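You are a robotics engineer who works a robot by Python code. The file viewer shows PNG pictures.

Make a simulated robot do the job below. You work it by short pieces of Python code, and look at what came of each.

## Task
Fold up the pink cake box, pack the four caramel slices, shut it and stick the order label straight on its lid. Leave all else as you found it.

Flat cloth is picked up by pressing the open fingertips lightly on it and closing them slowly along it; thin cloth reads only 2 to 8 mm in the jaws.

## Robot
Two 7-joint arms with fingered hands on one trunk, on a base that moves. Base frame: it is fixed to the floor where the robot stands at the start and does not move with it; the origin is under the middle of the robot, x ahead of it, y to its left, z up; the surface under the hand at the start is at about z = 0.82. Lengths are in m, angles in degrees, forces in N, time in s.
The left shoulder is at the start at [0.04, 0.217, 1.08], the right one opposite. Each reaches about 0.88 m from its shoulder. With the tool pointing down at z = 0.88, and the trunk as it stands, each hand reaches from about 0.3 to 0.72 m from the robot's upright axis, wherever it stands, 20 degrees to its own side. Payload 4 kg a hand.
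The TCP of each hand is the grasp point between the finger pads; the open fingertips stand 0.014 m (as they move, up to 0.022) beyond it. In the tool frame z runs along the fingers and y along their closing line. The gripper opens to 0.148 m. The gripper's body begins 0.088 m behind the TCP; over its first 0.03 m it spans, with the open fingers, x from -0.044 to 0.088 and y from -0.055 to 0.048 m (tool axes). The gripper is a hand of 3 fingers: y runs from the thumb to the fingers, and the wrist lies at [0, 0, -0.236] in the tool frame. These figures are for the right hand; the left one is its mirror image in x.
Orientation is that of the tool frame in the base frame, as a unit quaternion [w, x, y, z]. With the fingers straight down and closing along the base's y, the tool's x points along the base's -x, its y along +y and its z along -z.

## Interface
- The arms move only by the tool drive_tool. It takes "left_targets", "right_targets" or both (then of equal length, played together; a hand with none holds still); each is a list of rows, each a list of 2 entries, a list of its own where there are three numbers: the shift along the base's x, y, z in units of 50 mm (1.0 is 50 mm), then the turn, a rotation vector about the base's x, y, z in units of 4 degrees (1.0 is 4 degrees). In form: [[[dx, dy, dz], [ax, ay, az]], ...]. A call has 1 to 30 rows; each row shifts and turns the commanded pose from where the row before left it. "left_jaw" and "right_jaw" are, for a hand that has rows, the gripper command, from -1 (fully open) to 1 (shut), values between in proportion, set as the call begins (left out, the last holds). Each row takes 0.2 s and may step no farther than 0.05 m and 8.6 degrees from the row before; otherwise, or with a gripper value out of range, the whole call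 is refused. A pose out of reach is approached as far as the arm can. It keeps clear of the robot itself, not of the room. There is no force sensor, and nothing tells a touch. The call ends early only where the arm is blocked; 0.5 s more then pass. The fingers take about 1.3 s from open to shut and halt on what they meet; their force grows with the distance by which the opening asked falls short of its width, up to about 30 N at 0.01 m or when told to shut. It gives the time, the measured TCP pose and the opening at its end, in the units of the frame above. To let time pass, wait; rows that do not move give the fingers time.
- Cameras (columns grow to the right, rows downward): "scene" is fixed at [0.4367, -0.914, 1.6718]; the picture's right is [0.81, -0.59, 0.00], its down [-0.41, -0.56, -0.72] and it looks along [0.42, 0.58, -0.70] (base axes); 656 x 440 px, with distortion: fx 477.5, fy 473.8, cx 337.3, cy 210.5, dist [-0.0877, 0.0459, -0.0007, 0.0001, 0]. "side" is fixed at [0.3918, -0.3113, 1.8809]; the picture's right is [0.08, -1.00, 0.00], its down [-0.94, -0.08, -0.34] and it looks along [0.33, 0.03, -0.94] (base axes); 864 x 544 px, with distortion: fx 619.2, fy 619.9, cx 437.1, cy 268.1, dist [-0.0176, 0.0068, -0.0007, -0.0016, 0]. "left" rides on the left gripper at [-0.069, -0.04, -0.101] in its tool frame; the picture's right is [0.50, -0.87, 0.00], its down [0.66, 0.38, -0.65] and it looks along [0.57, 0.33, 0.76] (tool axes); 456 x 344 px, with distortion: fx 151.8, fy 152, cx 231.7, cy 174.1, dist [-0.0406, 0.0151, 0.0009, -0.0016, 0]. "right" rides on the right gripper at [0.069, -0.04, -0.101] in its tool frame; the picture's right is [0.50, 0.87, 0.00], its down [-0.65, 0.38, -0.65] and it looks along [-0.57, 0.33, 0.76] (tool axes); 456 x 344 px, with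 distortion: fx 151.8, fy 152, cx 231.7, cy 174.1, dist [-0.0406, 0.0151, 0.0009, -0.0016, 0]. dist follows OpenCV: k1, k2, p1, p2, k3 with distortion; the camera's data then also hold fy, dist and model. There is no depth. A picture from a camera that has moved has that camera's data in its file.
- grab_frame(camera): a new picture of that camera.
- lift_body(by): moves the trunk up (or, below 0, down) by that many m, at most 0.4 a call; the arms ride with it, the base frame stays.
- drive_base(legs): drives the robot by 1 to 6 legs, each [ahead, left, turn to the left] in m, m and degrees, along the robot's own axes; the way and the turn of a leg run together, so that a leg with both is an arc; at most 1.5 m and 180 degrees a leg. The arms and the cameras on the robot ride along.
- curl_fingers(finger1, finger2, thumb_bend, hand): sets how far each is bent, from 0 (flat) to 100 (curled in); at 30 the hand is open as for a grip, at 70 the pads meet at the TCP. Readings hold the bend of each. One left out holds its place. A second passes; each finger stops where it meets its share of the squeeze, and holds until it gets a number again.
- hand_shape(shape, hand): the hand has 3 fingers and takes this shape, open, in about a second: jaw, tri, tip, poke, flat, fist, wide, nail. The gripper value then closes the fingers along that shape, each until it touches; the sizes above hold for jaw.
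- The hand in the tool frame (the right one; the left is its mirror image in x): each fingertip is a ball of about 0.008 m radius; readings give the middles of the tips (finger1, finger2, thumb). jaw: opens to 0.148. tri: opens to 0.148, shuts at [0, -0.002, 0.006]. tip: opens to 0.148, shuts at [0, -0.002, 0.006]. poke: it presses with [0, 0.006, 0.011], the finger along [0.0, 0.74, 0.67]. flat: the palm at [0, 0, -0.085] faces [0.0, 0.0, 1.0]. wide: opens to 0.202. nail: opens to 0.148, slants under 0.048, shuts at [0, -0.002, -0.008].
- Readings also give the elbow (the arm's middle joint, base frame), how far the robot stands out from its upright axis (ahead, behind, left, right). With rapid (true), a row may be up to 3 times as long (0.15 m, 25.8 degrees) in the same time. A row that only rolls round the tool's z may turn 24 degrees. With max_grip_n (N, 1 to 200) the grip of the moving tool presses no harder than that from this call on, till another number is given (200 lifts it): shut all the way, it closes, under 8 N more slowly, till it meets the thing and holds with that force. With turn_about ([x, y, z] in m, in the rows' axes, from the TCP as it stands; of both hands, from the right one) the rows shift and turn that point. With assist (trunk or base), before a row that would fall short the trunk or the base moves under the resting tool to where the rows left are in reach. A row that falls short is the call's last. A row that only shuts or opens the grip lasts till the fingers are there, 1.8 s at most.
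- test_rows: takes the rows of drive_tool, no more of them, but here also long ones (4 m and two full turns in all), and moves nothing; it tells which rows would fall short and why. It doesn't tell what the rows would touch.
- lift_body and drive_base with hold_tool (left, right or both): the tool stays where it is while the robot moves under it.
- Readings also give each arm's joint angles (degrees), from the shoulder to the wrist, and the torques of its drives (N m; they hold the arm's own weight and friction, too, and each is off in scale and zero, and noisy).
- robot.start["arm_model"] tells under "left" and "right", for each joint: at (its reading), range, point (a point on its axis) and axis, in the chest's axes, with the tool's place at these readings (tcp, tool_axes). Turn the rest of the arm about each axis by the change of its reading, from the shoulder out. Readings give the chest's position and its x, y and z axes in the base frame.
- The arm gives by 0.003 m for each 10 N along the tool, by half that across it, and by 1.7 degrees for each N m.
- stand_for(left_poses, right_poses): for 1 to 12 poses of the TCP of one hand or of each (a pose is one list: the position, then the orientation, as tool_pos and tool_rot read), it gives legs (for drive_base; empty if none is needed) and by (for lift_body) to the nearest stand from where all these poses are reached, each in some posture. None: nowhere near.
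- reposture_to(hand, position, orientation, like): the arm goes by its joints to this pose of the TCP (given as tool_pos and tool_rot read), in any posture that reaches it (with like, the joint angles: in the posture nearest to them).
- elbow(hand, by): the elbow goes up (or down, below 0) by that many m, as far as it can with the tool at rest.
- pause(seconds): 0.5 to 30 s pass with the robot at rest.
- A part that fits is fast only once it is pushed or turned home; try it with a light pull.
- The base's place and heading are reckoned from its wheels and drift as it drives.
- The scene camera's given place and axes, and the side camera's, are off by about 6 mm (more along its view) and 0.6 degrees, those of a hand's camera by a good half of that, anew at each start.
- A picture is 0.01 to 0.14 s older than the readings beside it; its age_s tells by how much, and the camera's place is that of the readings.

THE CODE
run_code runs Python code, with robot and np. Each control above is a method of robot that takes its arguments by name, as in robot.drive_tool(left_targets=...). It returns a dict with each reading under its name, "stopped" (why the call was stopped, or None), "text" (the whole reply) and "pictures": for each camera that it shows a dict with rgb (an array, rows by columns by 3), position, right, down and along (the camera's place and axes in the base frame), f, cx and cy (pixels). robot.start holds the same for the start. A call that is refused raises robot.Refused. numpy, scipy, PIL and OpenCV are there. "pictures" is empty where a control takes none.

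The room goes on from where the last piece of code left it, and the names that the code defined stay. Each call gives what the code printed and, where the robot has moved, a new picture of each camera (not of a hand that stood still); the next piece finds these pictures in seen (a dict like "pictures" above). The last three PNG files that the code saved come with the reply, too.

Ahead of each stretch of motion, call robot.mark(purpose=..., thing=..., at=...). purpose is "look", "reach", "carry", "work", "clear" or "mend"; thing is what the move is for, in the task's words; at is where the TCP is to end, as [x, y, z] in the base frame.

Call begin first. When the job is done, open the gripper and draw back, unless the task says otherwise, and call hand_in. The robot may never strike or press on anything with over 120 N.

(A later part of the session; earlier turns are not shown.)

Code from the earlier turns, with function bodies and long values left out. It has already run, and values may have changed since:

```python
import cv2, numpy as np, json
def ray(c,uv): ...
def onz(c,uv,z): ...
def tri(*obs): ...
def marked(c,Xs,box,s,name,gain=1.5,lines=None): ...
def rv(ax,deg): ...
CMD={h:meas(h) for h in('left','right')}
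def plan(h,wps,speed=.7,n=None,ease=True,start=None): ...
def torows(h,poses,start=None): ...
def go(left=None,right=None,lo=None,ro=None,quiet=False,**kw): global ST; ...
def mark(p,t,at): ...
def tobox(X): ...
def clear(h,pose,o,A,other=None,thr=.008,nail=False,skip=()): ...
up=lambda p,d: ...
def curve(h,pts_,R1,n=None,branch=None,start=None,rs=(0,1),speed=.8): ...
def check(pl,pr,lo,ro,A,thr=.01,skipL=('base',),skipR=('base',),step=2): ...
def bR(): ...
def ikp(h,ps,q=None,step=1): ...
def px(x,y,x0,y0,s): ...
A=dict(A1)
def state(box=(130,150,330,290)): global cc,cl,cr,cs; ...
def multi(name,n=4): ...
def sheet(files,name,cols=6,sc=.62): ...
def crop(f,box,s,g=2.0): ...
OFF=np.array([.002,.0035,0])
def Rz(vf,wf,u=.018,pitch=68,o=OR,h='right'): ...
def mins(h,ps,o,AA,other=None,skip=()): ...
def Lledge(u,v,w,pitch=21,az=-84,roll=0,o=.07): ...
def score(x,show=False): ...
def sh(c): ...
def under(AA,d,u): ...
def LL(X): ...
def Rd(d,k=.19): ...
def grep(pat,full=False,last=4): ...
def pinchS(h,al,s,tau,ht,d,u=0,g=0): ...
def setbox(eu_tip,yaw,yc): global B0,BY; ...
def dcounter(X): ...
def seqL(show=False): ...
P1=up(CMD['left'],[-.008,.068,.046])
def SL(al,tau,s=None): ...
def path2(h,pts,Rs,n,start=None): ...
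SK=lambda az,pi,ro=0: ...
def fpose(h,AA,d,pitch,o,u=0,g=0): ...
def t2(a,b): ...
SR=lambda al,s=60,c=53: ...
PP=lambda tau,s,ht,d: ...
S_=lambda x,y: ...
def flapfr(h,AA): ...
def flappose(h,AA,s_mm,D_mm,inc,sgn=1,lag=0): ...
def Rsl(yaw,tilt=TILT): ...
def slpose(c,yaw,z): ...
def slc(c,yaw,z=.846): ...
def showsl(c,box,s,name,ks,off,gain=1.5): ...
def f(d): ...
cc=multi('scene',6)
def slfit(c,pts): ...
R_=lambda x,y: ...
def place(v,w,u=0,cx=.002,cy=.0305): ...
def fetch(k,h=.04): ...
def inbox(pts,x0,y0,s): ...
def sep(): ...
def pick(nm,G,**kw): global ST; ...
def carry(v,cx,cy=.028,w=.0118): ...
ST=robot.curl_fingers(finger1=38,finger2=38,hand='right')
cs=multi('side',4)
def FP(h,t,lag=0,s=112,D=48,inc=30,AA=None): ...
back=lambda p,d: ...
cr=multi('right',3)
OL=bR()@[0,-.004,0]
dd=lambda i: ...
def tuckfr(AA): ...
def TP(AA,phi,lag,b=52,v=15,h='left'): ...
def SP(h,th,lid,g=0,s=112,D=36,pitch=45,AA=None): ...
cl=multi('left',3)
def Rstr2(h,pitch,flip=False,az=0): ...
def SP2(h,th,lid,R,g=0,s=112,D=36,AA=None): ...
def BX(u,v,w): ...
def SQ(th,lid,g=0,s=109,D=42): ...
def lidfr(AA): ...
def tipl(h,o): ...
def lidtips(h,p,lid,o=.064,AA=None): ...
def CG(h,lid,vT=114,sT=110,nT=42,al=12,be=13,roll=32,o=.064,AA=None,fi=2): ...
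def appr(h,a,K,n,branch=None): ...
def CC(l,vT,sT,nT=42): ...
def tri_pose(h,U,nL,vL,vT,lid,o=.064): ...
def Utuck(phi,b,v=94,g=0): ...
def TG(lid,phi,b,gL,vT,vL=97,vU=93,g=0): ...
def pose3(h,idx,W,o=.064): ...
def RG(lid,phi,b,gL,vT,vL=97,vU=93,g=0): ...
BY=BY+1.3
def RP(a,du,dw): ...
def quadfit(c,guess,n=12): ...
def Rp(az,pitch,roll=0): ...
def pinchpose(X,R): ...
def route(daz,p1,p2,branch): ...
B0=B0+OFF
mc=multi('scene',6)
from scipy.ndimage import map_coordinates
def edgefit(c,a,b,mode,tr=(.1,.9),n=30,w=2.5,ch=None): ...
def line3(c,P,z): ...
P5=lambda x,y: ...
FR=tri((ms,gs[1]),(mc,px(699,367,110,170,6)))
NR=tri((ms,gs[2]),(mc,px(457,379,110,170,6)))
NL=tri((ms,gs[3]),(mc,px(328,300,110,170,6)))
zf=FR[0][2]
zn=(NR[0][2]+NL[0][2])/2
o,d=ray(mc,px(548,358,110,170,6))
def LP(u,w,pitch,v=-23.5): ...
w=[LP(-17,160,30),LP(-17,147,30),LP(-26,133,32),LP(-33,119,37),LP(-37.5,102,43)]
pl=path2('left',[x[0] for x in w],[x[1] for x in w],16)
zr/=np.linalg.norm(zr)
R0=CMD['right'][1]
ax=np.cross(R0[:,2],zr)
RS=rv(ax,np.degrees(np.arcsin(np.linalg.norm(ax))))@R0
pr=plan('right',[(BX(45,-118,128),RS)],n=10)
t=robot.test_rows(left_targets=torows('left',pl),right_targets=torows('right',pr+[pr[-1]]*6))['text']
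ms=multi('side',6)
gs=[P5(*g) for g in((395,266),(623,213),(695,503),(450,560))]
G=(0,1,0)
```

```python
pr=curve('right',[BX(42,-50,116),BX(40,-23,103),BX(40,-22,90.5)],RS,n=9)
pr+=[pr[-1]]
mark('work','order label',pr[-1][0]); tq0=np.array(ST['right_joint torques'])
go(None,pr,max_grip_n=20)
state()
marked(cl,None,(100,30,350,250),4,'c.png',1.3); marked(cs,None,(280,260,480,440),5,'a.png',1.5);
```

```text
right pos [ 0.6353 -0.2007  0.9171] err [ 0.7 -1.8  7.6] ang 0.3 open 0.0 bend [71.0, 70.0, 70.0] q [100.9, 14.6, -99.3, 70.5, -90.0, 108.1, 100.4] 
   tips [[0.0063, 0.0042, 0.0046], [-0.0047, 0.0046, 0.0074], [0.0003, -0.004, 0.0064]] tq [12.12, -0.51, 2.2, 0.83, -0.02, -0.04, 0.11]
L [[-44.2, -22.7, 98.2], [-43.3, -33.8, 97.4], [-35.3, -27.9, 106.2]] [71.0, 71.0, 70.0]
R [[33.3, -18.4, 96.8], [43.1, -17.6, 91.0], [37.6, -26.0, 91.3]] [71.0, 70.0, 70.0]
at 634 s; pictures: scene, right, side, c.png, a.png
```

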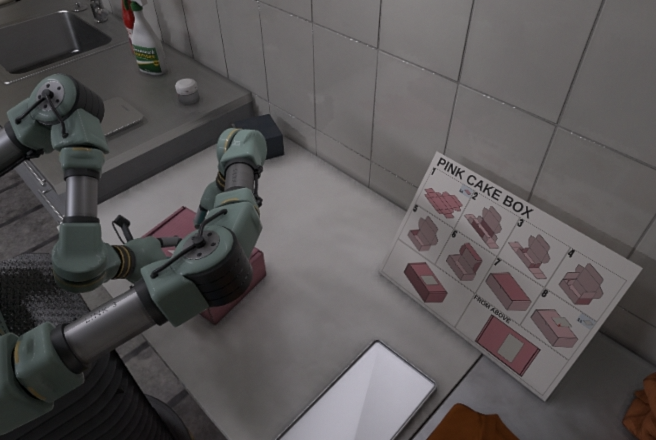

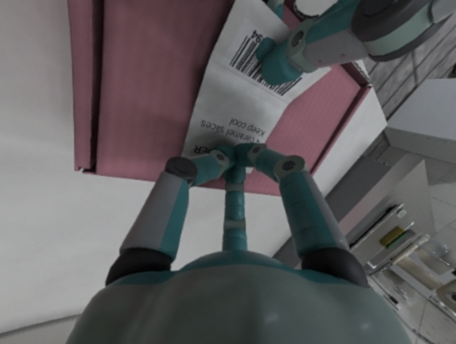

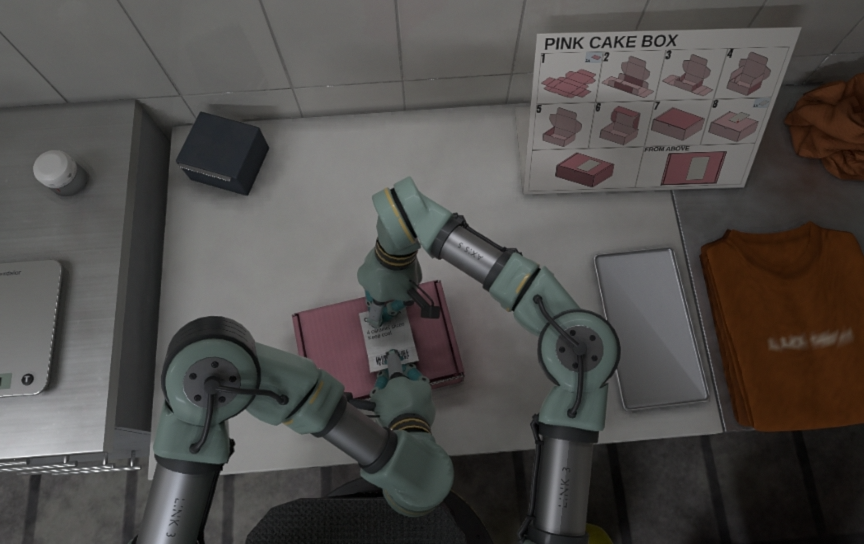

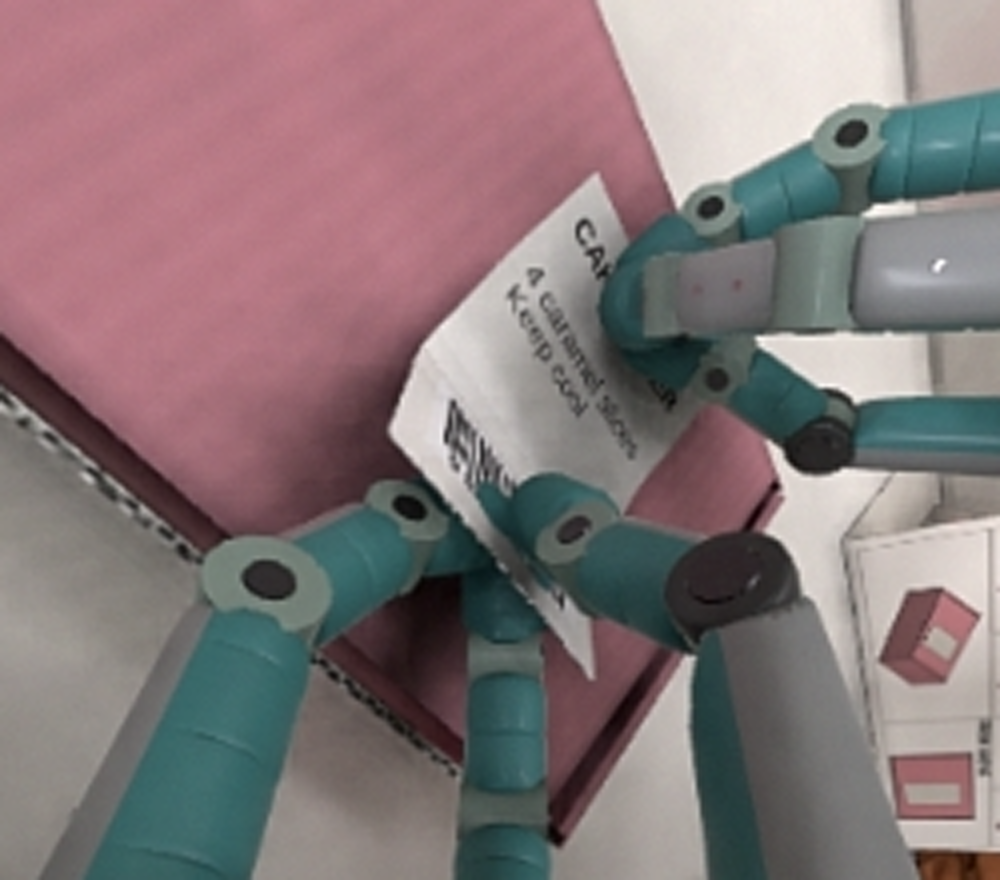

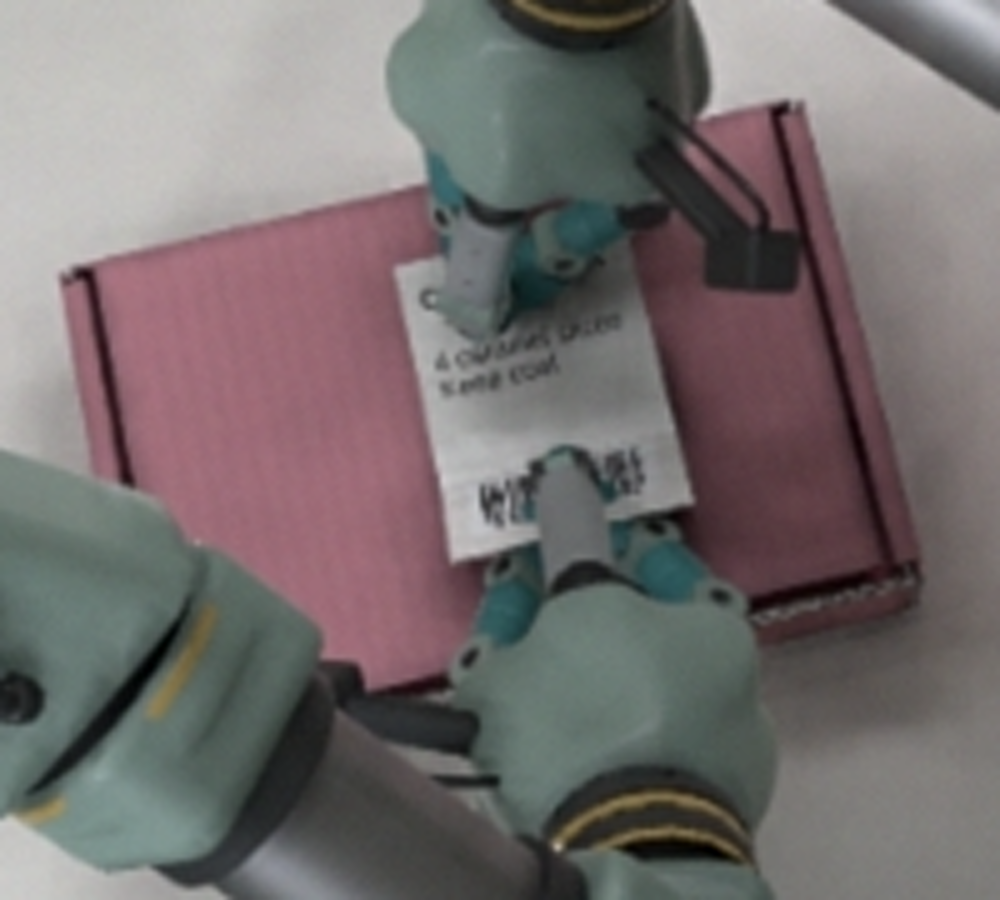

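```python
c=CMD['left']
a1=up(c,(-.012,0,.002)); a2=(up(c,(-.028,.002,.008))[0],Rp(BY,47))
pts_=[a1[0],a2[0],BX(-62,30,140)+OL,BX(-10,130,185)+OL,np.array([.63,.04,1.03])]
Rs=[c[1],a2[1],Rp(BY,56),Rp(12,62),Rp(5,60)]
pl=[c,c]+path2('left',pts_,Rs,20)
check([(p-OL,R) for p,R in pl],None,.022,0,A,thr=.012,step=1)
q=ikp('left',pl); print(q[::3],max(e for _,e in q))
print(robot.test_rows(left_targets=torows('left',pl))['text'])
print([(tobox(p[0]-OL)*1000).round(0).tolist() for p in pl])
```

```text
0 L[ lid:f0m 10,f0d 7,f1m 10,f1d 7 ] R[ lid:f0d 1,f1m 7,f1d -3,f2m 5,f2d -4 ]
2 L[ lid:f0m 11,f0d 8,f1m 11,f1d 8 | tuck:f0m 11,f0d 11,f1m 11,f1d 11 ] R[ lid:f0d 1,f1m 7,f1d -3,f2m 5,f2d -4 ]
3 L[ lid:f0d 10,f1d 10 | tuck:f0d 11,f1d 11 ] R[ lid:f0d 1,f1m 7,f1d -3,f2m 5,f2d -4 ]
4 L[  ] R[ lid:f0d 1,f1m 7,f1d -3,f2m 5,f2d -4 ]
[(array([ 117.,   -9., -109.,  122., -146.,  115.,  106.]), np.float64(0.0001)), (array([ 117.,  -11., -108.,  123., -145.,  117.,  107.]), np.float64(0.0001)), (array([ 117.,   -4., -101.,  125., -138.,  116.,  103.]), np.float64(0.0)), (array([ 118.,   10.,  -97.,  130., -131.,  113.,   94.]), np.float64(0.0)), (array([ 120.,   25.,  -96.,  132., -125.,  108.,   80.]), np.float64(0.0)), (array([ 122.,   37.,  -98.,  131., -123.,  104.,   65.]), np.float64(0.0)), (array([ 123.,   44., -100.,  124., -123.,  100.,   52.]), np.float64(0.0)), (array([ 122.,   47., -102.,  117., -123.,   96.,   41.]), np.float64(0.0))] 0.0002
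every row is in reach
left fingertips at the last pose, as now bent (base frame): [[0.628, 0.045, 1.024], [0.629, 0.034, 1.023], [0.639, 0.04, 1.029]]
[[-43.0, -24.0, 105.0], [-43.0, -24.0, 105.0], [-52.0, -24.0, 106.0], [-60.0, -23.0, 108.0], [-69.0, -22.0, 111.0], [-72.0, -19.0, 116.0], [-71.0, -6.0, 123.0], [-67.0, 14.0, 132.0], [-61.0, 33.0, 141.0], [-54.0, 51.0, 150.0], [-45.0, 70.0, 160.0], [-35.0, 90.0, 169.0], [-24.0, 109.0, 177.0], [-12.0, 127.0, 184.0], [-0.0, 143.0, 189.0], [14.0, 157.0, 194.0], [30.0, 169.0, 199.0], [47.0, 180.0, 202.0], [64.0, 190.0, 206.0], [80.0, 198.0, 208.0], [96.0, 205.0, 210.0], [110.0, 211.0, 211.0]]
at 634 s; pictures: scene, side
```

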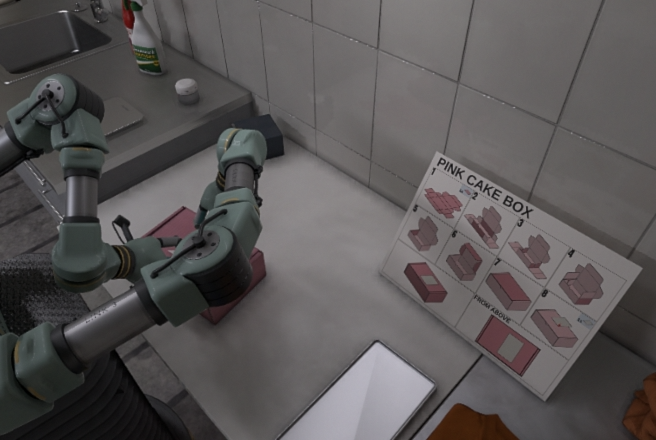

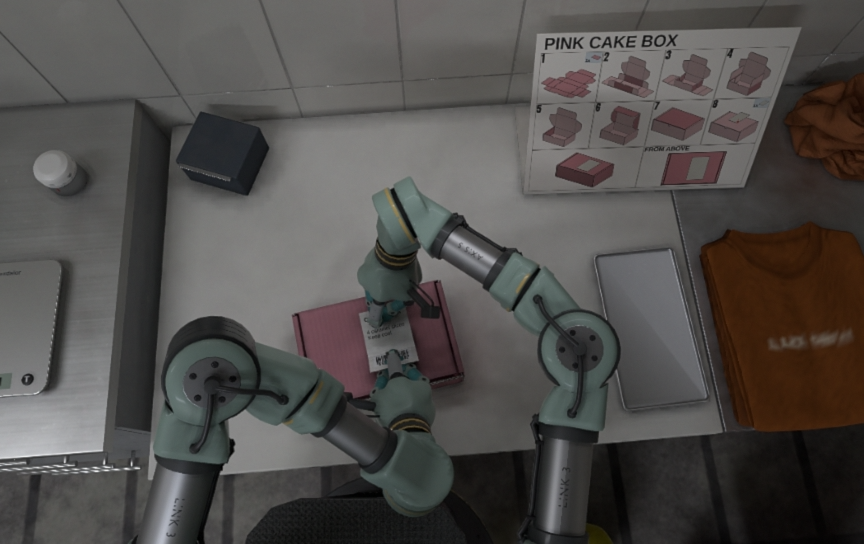

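```python
pl1=[c,c]+path2('left',[a1[0],up(c,(-.03,0,.006))[0]],[c[1],Rp(BY,46)],4)
mark('clear','order label',pl1[-1][0])
go(pl1,None,lo=.024)
state()
marked(cl,None,(100,30,350,250),4,'c.png',1.3); marked(cs,None,(280,260,480,440),5,'a.png',1.5); marked(cr,None,(140,0,340,180),5,'b.png',1.6);
```

```text
left pos [ 0.5255 -0.2404  0.9298] err [-3.2 -1.   0.2] ang 0.3 open 0.0229 bend [64.0, 63.0, 64.0] q [117.5, -11.0, -104.6, 124.2, -142.5, 118.0, 107.6] 
   tips [[-0.0169, 0.01, 0.0062], [0.018, 0.0101, 0.0063], [0.0001, -0.0203, 0.0055]] tq [11.86, 5.72, 4.29, 0.01, -0.11, -0.1, -0.1]
L [[-79.4, -10.6, 99.3], [-79.5, -45.5, 99.3], [-58.2, -27.5, 121.0]] [64.0, 63.0, 64.0]
R [[33.0, -17.7, 96.6], [42.7, -17.0, 90.8], [37.3, -25.3, 91.1]] [70.0, 70.0, 70.0]
at 637 s; pictures: scene, left, side, c.png, a.png, b.png
```

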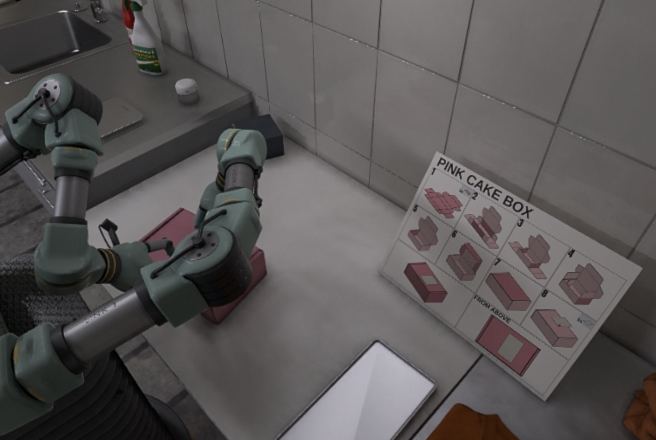

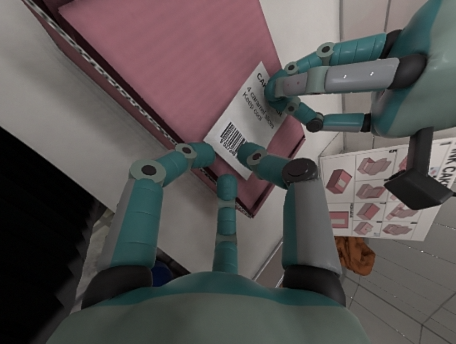

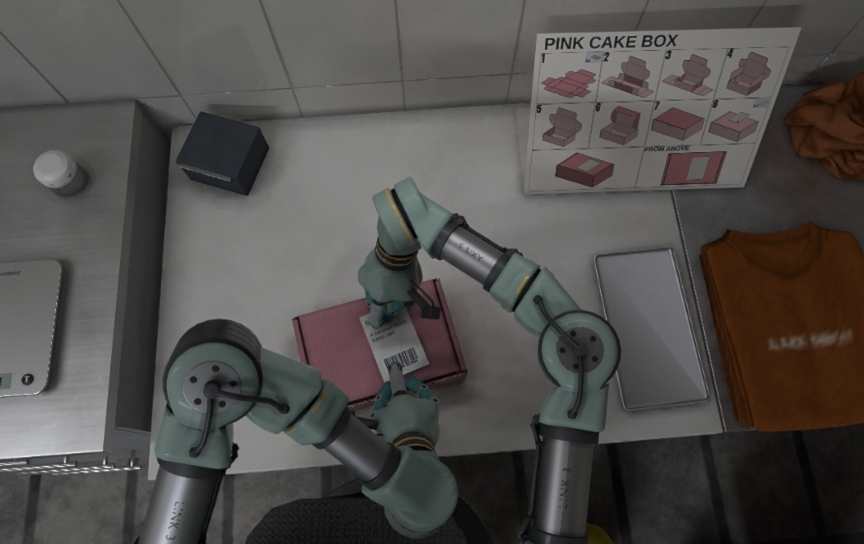

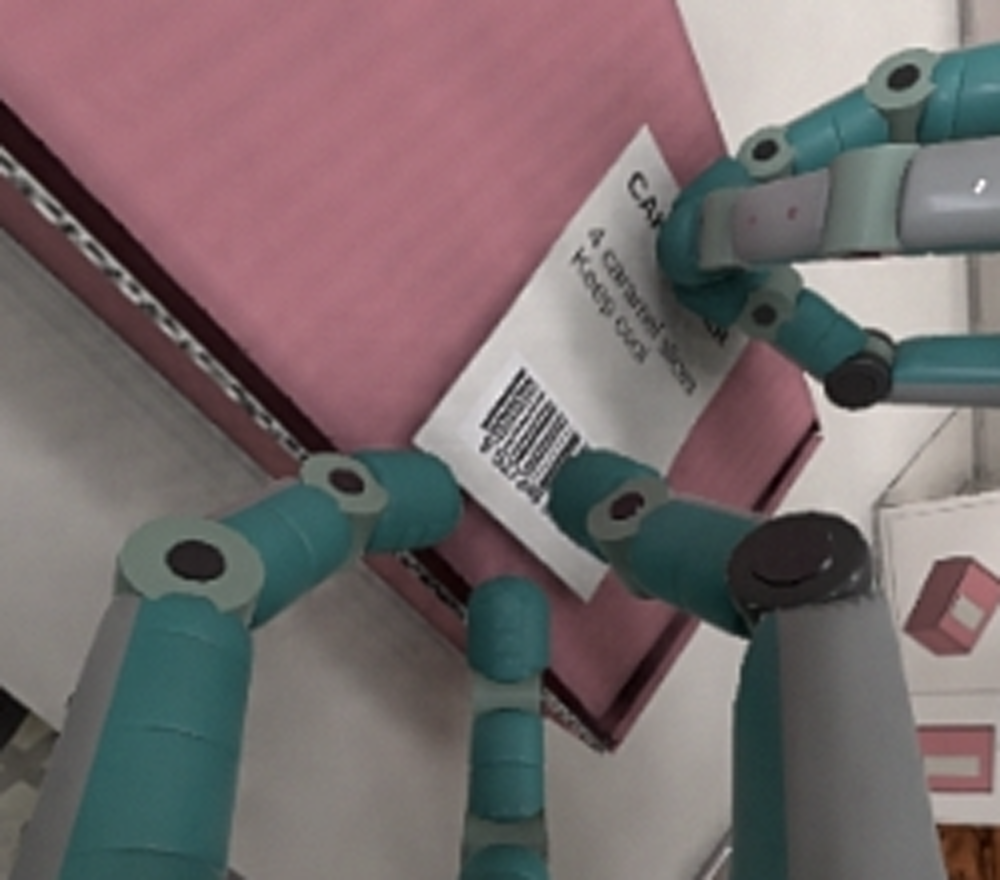

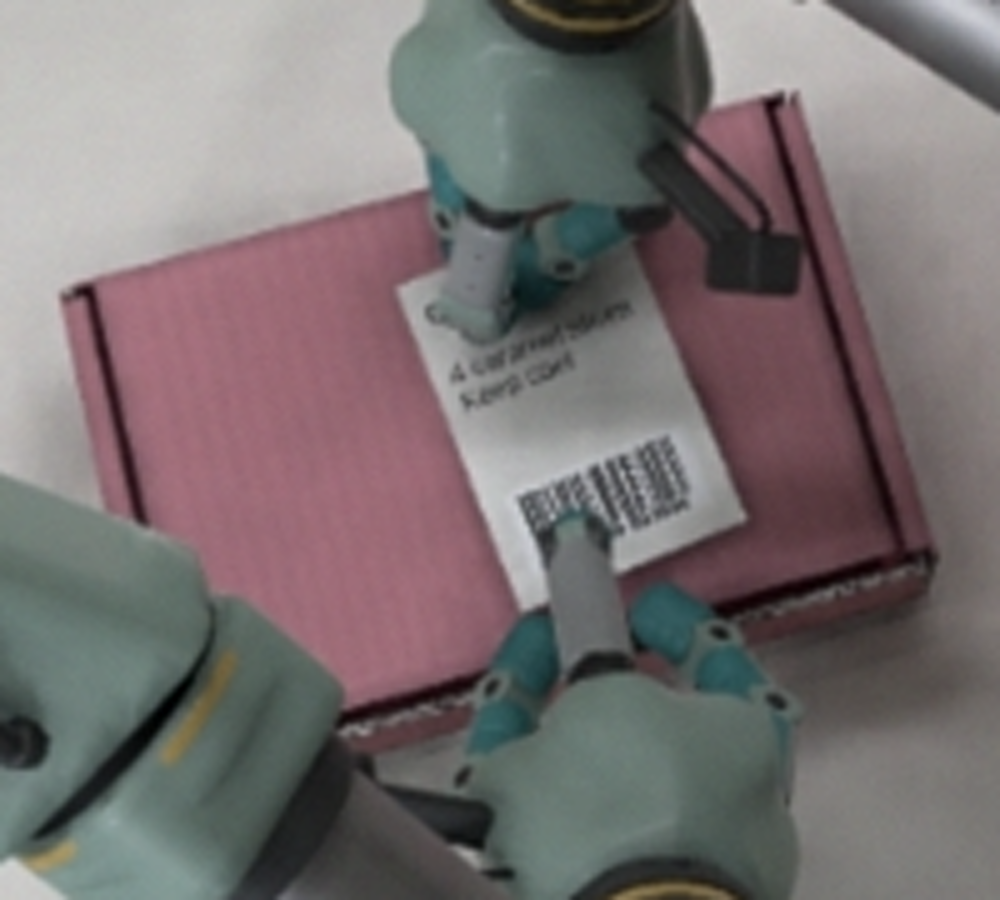

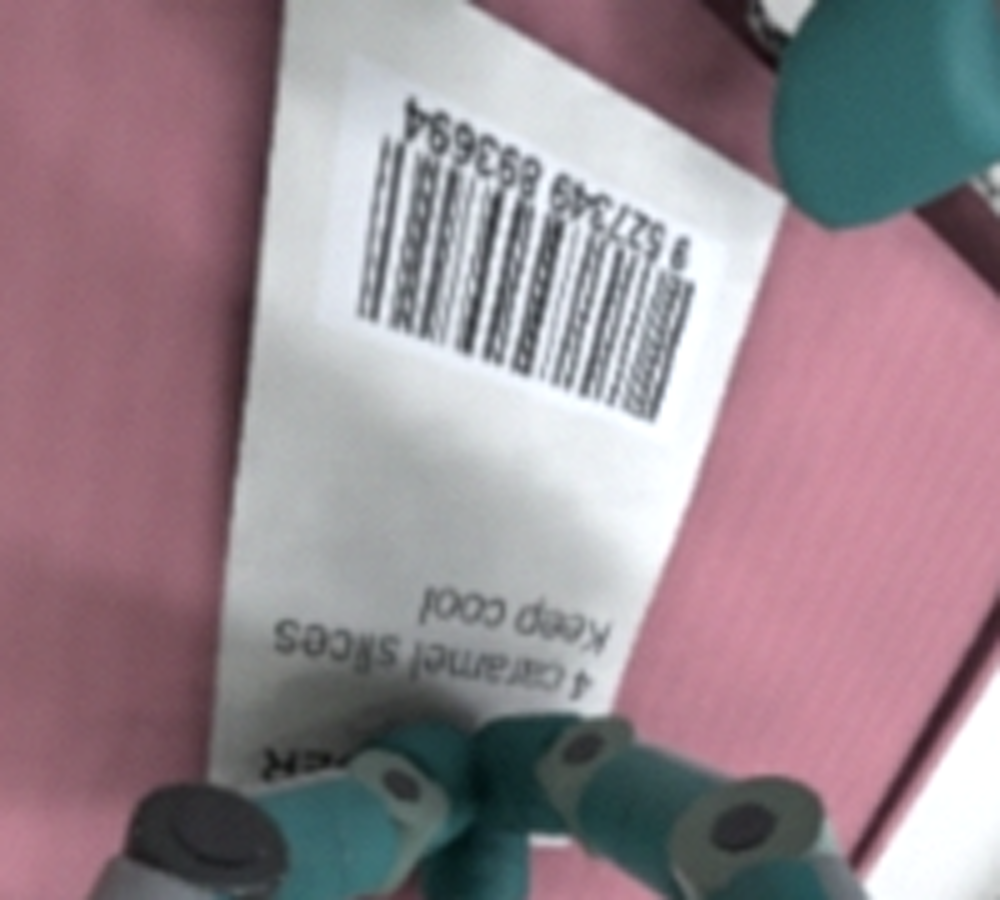

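```python
ms=multi('side',6)
gs=[P5(*g) for g in((397,287),(622,198),(747,521),(522,614))]
print('hinge L',line3(ms,edgefit(ms,P5(95,283),P5(425,190),'edge',ch=(1,-1,0)),.899))
print('left slit',line3(ms,edgefit(ms,P5(86,290),P5(140,520),'dark'),.899))
print('right slit',line3(ms,edgefit(ms,P5(770,105),P5(900,548),'dark',tr=(.5,.95)),.899))
print('left edge far',line3(ms,edgefit(ms,gs[0],gs[3],'edge',ch=G,tr=(.03,.35)),.899))
print('left edge near',line3(ms,edgefit(ms,gs[0],gs[3],'edge',ch=G,tr=(.5,.95)),.899))
print('right edge',line3(ms,edgefit(ms,gs[1],gs[2],'edge',ch=G,tr=(.2,.95)),.899))
print('near edge',line3(ms,edgefit(ms,gs[2],gs[3],'edge',ch=G,tr=(.05,.5)),.905))
cl=multi('left',3); cr=multi('right',3)
def T3(*o): X,r=tri(*o); return (tobox(X)*1000).round(1),np.round(r,4)
def sh_(c,d): c=dict(c); c['position']=c['position']+d; return c
msO=sh_(ms,OFF); clO=sh_(cl,-OL)
print('FL',T3((msO,gs[0]),(clO,px(645,124,100,30,4))))
print('NL',T3((cr,px(785,200,140,0,5)),(clO,px(413,442,100,30,4))))
print('NR',T3((msO,gs[2]),(clO,px(586,602,100,30,4))))
marked(cl,None,(180,50,310,200),7,'a.png',1.4);
```

```text
hinge L (np.float64(20.883146786595276), array([76. , 56.3, 80. ]), np.float64(0.0001))
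left slit (np.float64(21.085738130849677), array([ 31.1, 111.3,  80. ]), np.float64(0.0001))
right slit (np.float64(20.83247437248687), array([ -30.7, -119.8,   80. ]), np.float64(0.0001))
left edge far (np.float64(27.808786712091063), array([26.3, 13.1, 80. ]), np.float64(0.0001))
left edge near (np.float64(27.48357646995177), array([-33.8,   3.2,  80. ]), np.float64(0.0001))
right edge (np.float64(27.629145674667313), array([ -4.8, -69.2,  80. ]), np.float64(0.0001))
near edge (np.float64(27.51310874313566), array([-55.7, -55.9,  86. ]), np.float64(0.0001))
FL (array([48.7, 15.8, 77.7]), array([0.0005, 0.0005]))
NL (array([-66. ,  -2.9,  79.9]), array([0.0001, 0.0001]))
NR (array([-52.8, -77.1,  80.2]), array([0.0011, 0.0011]))
at 637 s; pictures: a.png
```

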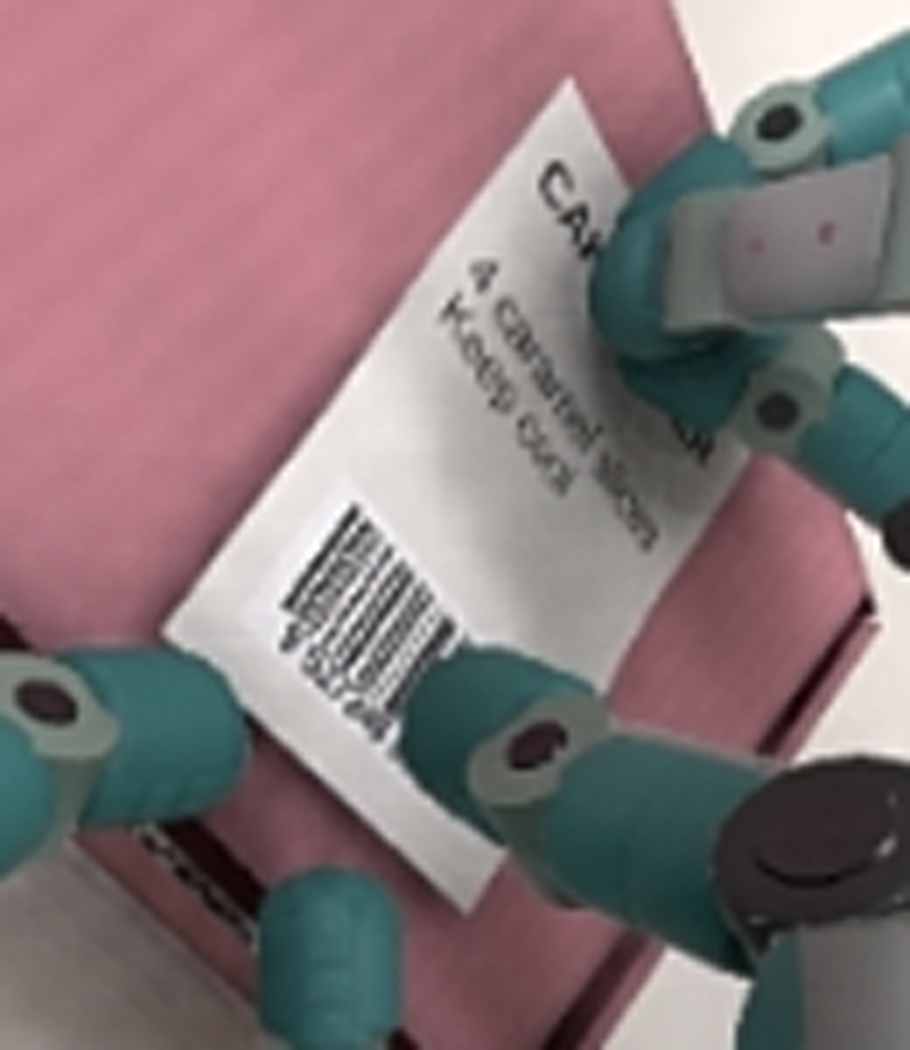

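```python
B0=BX(44,-45,0)+rv([0,0,1],2.27)@(B0-BX(44,-45,0))+bR()@[0,-.002,0]; BY=20.9
def labelangle(show=True):
    global ms
    ms=multi('side',5); g=ms['rgb'].astype(float); x0,y0,x1,y1=290,270,480,420
    m=((g.min(2)>90)&(np.abs(g[...,0]-g[...,1])<12))[y0:y1,x0:x1]
    if show: marked(ms,None,(280,260,480,440),5,'a.png',1.5)
    return ms
pr=plan('right',[up(CMD['right'],(0,-.008,0))],n=5)
mark('mend','order label',pr[-1][0])
go(None,pr)
state(); labelangle(); marked(cl,None,(180,50,310,200),7,'b.png',1.4);
```

```text
right pos [ 0.6368 -0.2039  0.9169] err [-0.7  2.5  7.4] ang 0.4 open 0.0 bend [70.0, 70.0, 70.0] q [100.8, 15.1, -99.5, 70.4, -89.9, 108.4, 99.5] 
   tips [[0.0061, 0.0056, 0.0056], [-0.004, 0.005, 0.0069], [0.0, -0.0031, 0.0059]] tq [13.03, 1.22, 1.63, -0.1, -0.73, -0.21, 0.13]
L [[-76.2, -1.6, 100.2], [-77.9, -36.5, 100.2], [-55.9, -19.6, 121.9]] [64.0, 63.0, 64.0]
R [[34.7, -18.2, 96.0], [43.8, -19.2, 91.6], [39.0, -26.9, 91.7]] [70.0, 70.0, 70.0]
at 638 s; pictures: scene, right, side, a.png, b.png
```

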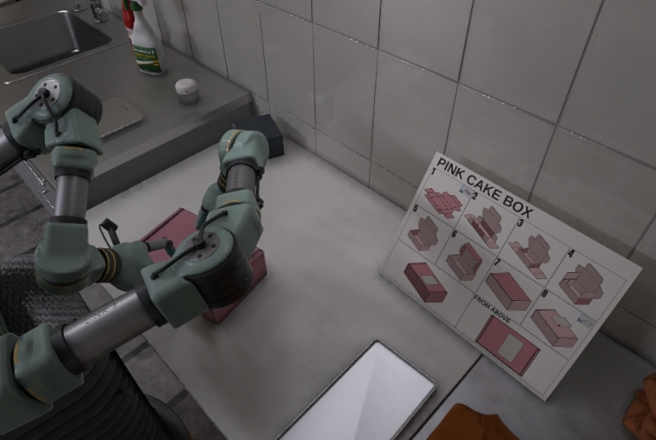

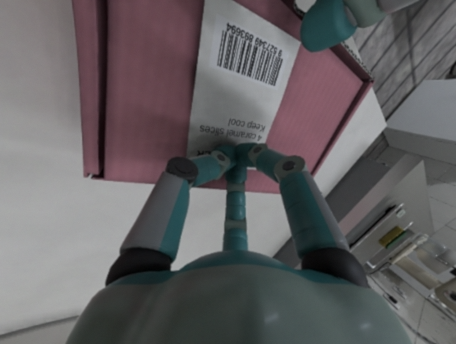

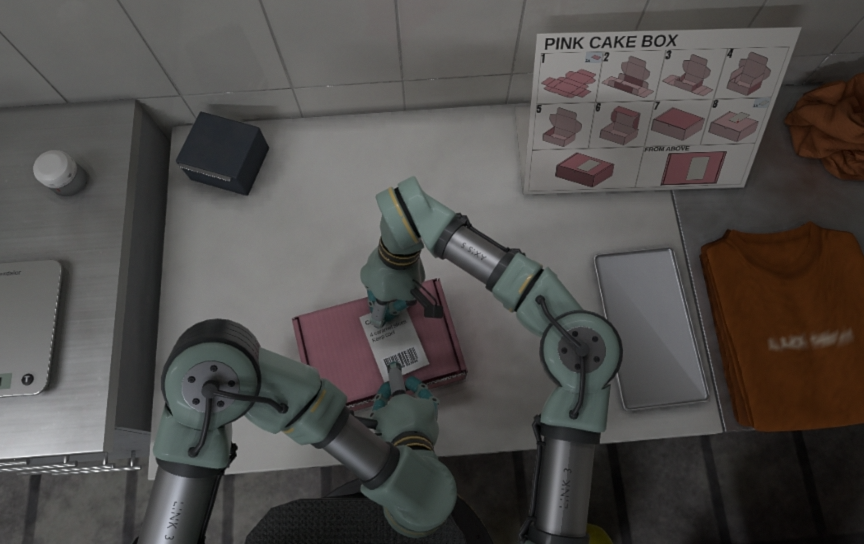

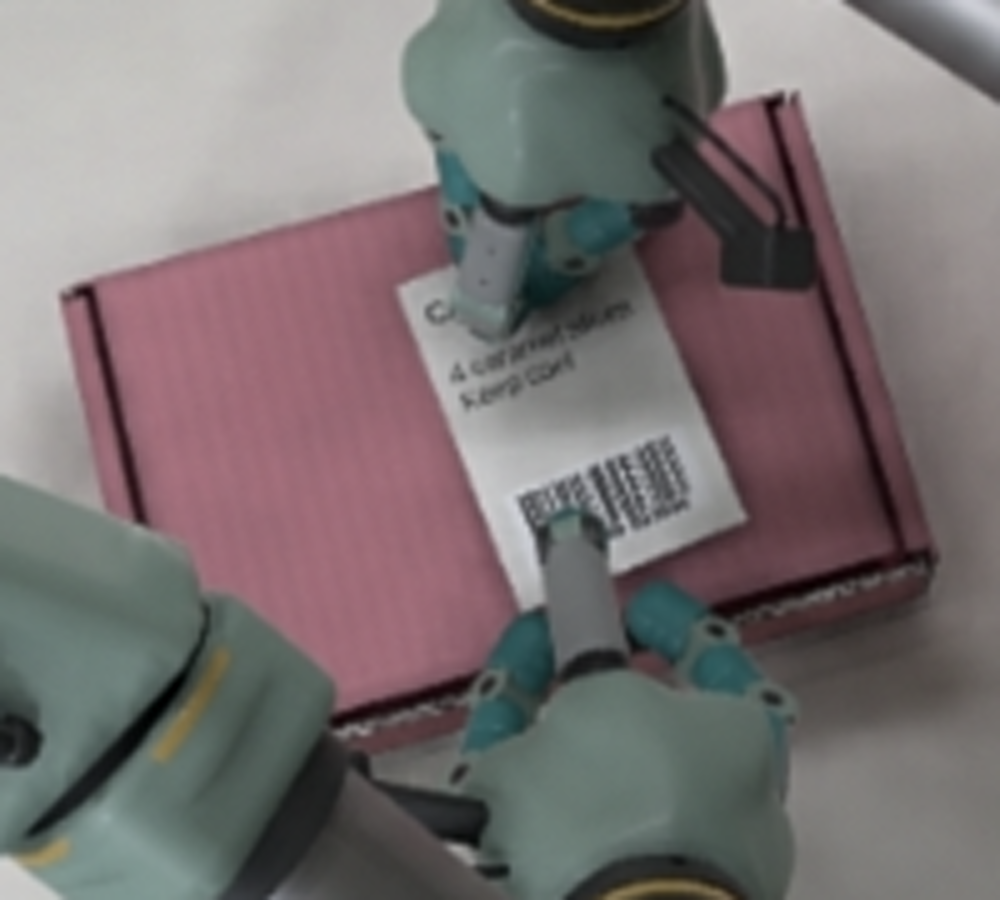

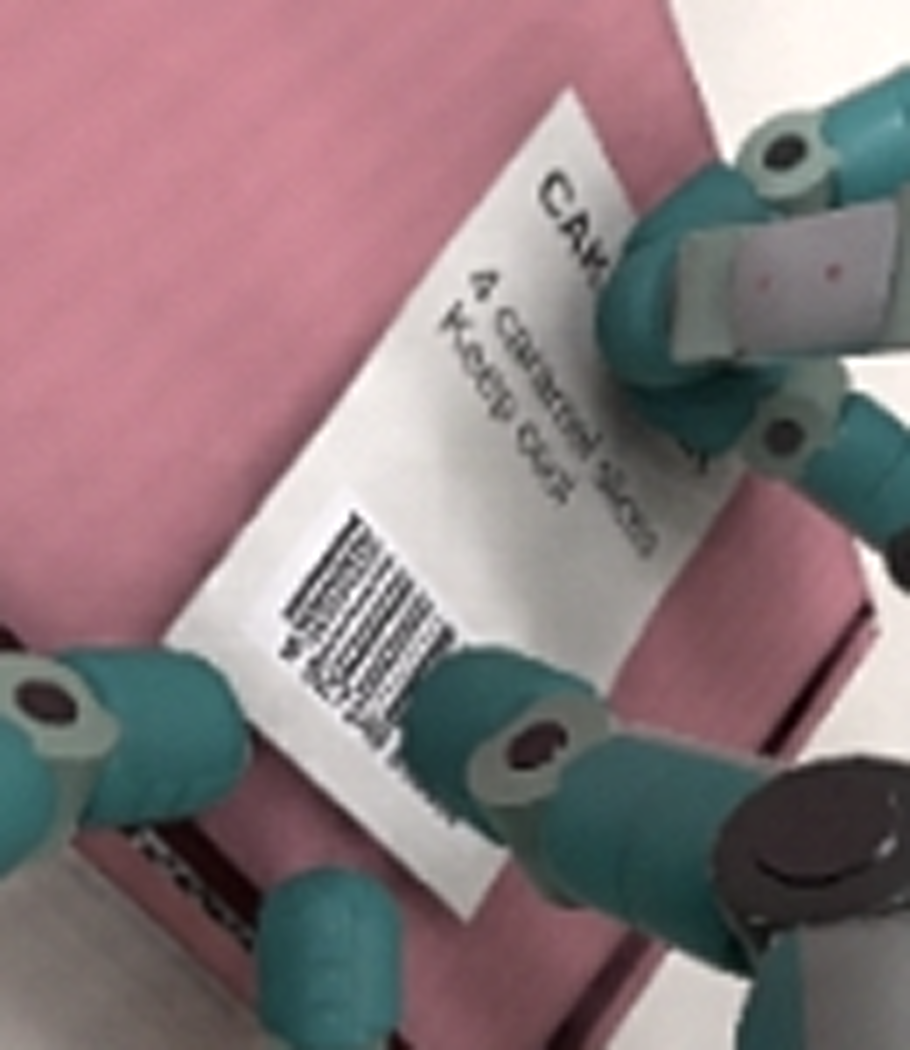

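```python
cl=multi('left',6); cr=multi('right',6); ms=multi('side',6)
marked(cl,None,(190,110,290,220),9,'a.png',1.5); marked(cr,None,(150,0,390,170),4,'b.png',1.8); marked(ms,None,(370,330,470,400),10,'c.png',1.7)
grep('nail',False,12)
```

```text
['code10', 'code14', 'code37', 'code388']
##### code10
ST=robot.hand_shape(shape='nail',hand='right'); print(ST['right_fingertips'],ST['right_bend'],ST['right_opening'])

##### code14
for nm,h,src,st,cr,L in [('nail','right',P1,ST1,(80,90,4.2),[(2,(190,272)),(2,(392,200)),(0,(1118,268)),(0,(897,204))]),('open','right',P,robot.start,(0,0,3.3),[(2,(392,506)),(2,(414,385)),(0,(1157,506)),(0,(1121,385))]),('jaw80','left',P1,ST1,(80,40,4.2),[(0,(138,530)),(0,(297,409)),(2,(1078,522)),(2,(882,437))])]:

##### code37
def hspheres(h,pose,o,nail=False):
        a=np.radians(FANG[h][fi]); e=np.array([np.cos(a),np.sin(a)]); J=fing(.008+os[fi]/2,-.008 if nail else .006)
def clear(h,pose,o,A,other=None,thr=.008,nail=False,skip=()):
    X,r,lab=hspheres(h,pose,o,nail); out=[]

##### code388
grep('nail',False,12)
at 638 s; pictures: a.png, b.png, c.png
```

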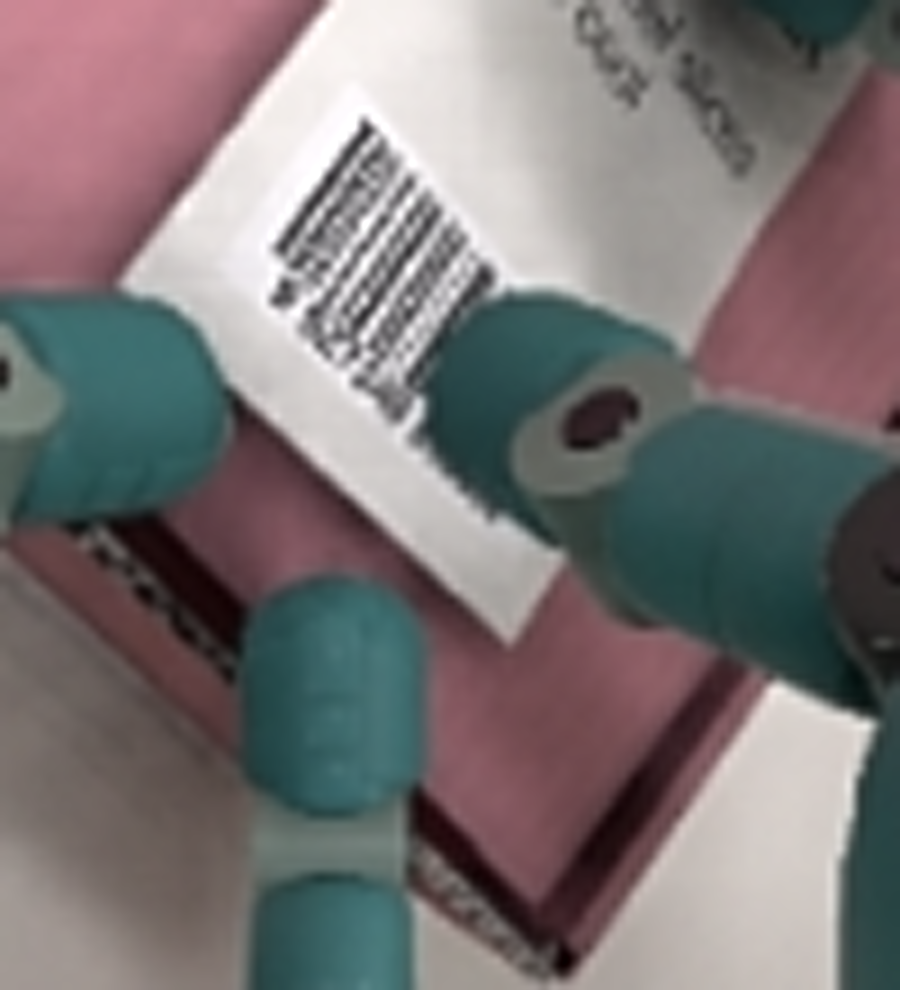

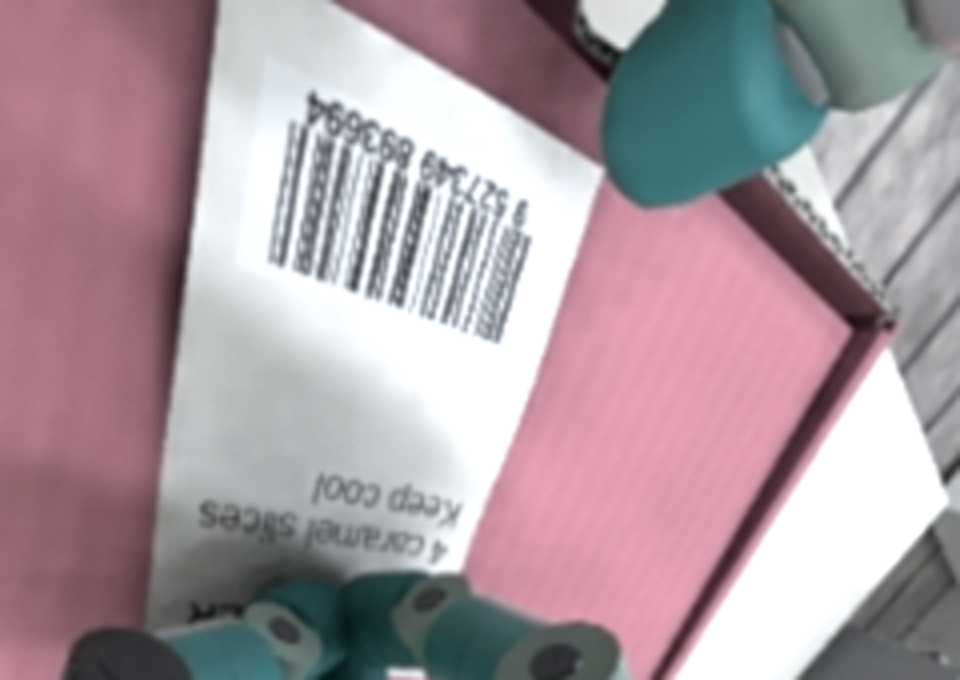

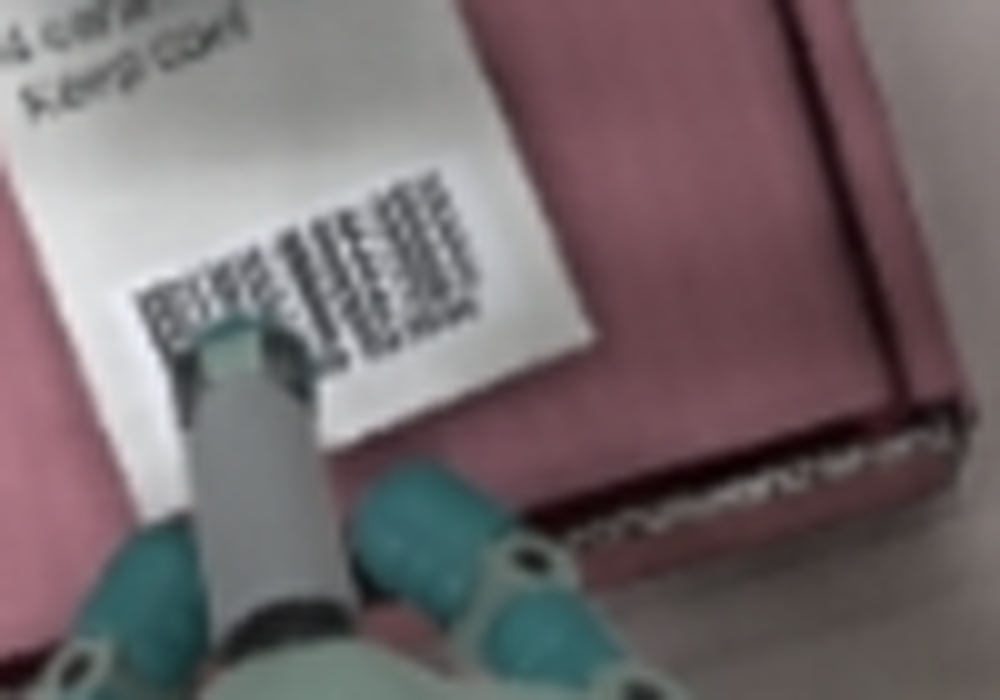

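```python
msO=sh_(ms,OFF); clO=sh_(cl,-OL)
print('NR',T3((msO,px(595,340,370,330,10)),(clO,px(511,647,190,110,9))))
print('lid FR',T3((msO,px(892,392,370,330,10)),(clO,px(537,905,190,110,9))))
print('NL',T3((cr,px(603,170,150,0,4)),(clO,px(116,282,190,110,9))))
print('NL',T3((msO,P5(522,614)),(clO,px(116,282,190,110,9))))
marked(cl,None,(0,0,456,344),2,'a.png',1.4)
import linecache
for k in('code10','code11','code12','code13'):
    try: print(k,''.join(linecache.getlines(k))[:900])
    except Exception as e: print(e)
try:
    marked(P1['right'],None,(80,90,380,260),4,'b.png',1.4)
except Exception as e: print(e)
```

```text
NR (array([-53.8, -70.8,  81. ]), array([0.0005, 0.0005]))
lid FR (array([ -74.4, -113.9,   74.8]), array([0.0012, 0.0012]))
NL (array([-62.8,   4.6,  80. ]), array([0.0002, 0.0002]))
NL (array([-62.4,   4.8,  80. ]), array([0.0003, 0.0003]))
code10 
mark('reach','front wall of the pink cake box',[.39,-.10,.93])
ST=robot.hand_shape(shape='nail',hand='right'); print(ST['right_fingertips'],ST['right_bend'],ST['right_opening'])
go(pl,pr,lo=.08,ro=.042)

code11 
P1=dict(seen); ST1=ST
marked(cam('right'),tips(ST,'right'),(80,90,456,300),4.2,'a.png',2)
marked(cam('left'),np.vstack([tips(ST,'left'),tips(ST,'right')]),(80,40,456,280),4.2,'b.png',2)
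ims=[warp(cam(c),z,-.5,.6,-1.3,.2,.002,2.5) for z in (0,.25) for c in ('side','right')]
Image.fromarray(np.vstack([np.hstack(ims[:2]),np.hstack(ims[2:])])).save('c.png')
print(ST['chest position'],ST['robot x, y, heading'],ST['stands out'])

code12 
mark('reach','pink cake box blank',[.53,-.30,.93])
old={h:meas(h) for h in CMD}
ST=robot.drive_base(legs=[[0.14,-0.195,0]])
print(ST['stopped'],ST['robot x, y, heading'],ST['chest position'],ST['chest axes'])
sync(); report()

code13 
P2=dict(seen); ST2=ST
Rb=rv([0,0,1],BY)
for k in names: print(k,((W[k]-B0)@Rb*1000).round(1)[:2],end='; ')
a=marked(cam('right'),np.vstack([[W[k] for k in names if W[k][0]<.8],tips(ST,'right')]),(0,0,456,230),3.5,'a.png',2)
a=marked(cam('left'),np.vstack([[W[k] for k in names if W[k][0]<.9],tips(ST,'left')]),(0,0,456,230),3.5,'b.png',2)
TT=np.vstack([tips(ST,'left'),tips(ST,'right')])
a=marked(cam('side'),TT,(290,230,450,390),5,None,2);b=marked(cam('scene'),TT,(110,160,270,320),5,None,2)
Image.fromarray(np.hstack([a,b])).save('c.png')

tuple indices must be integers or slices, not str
at 638 s; pictures: a.png
```

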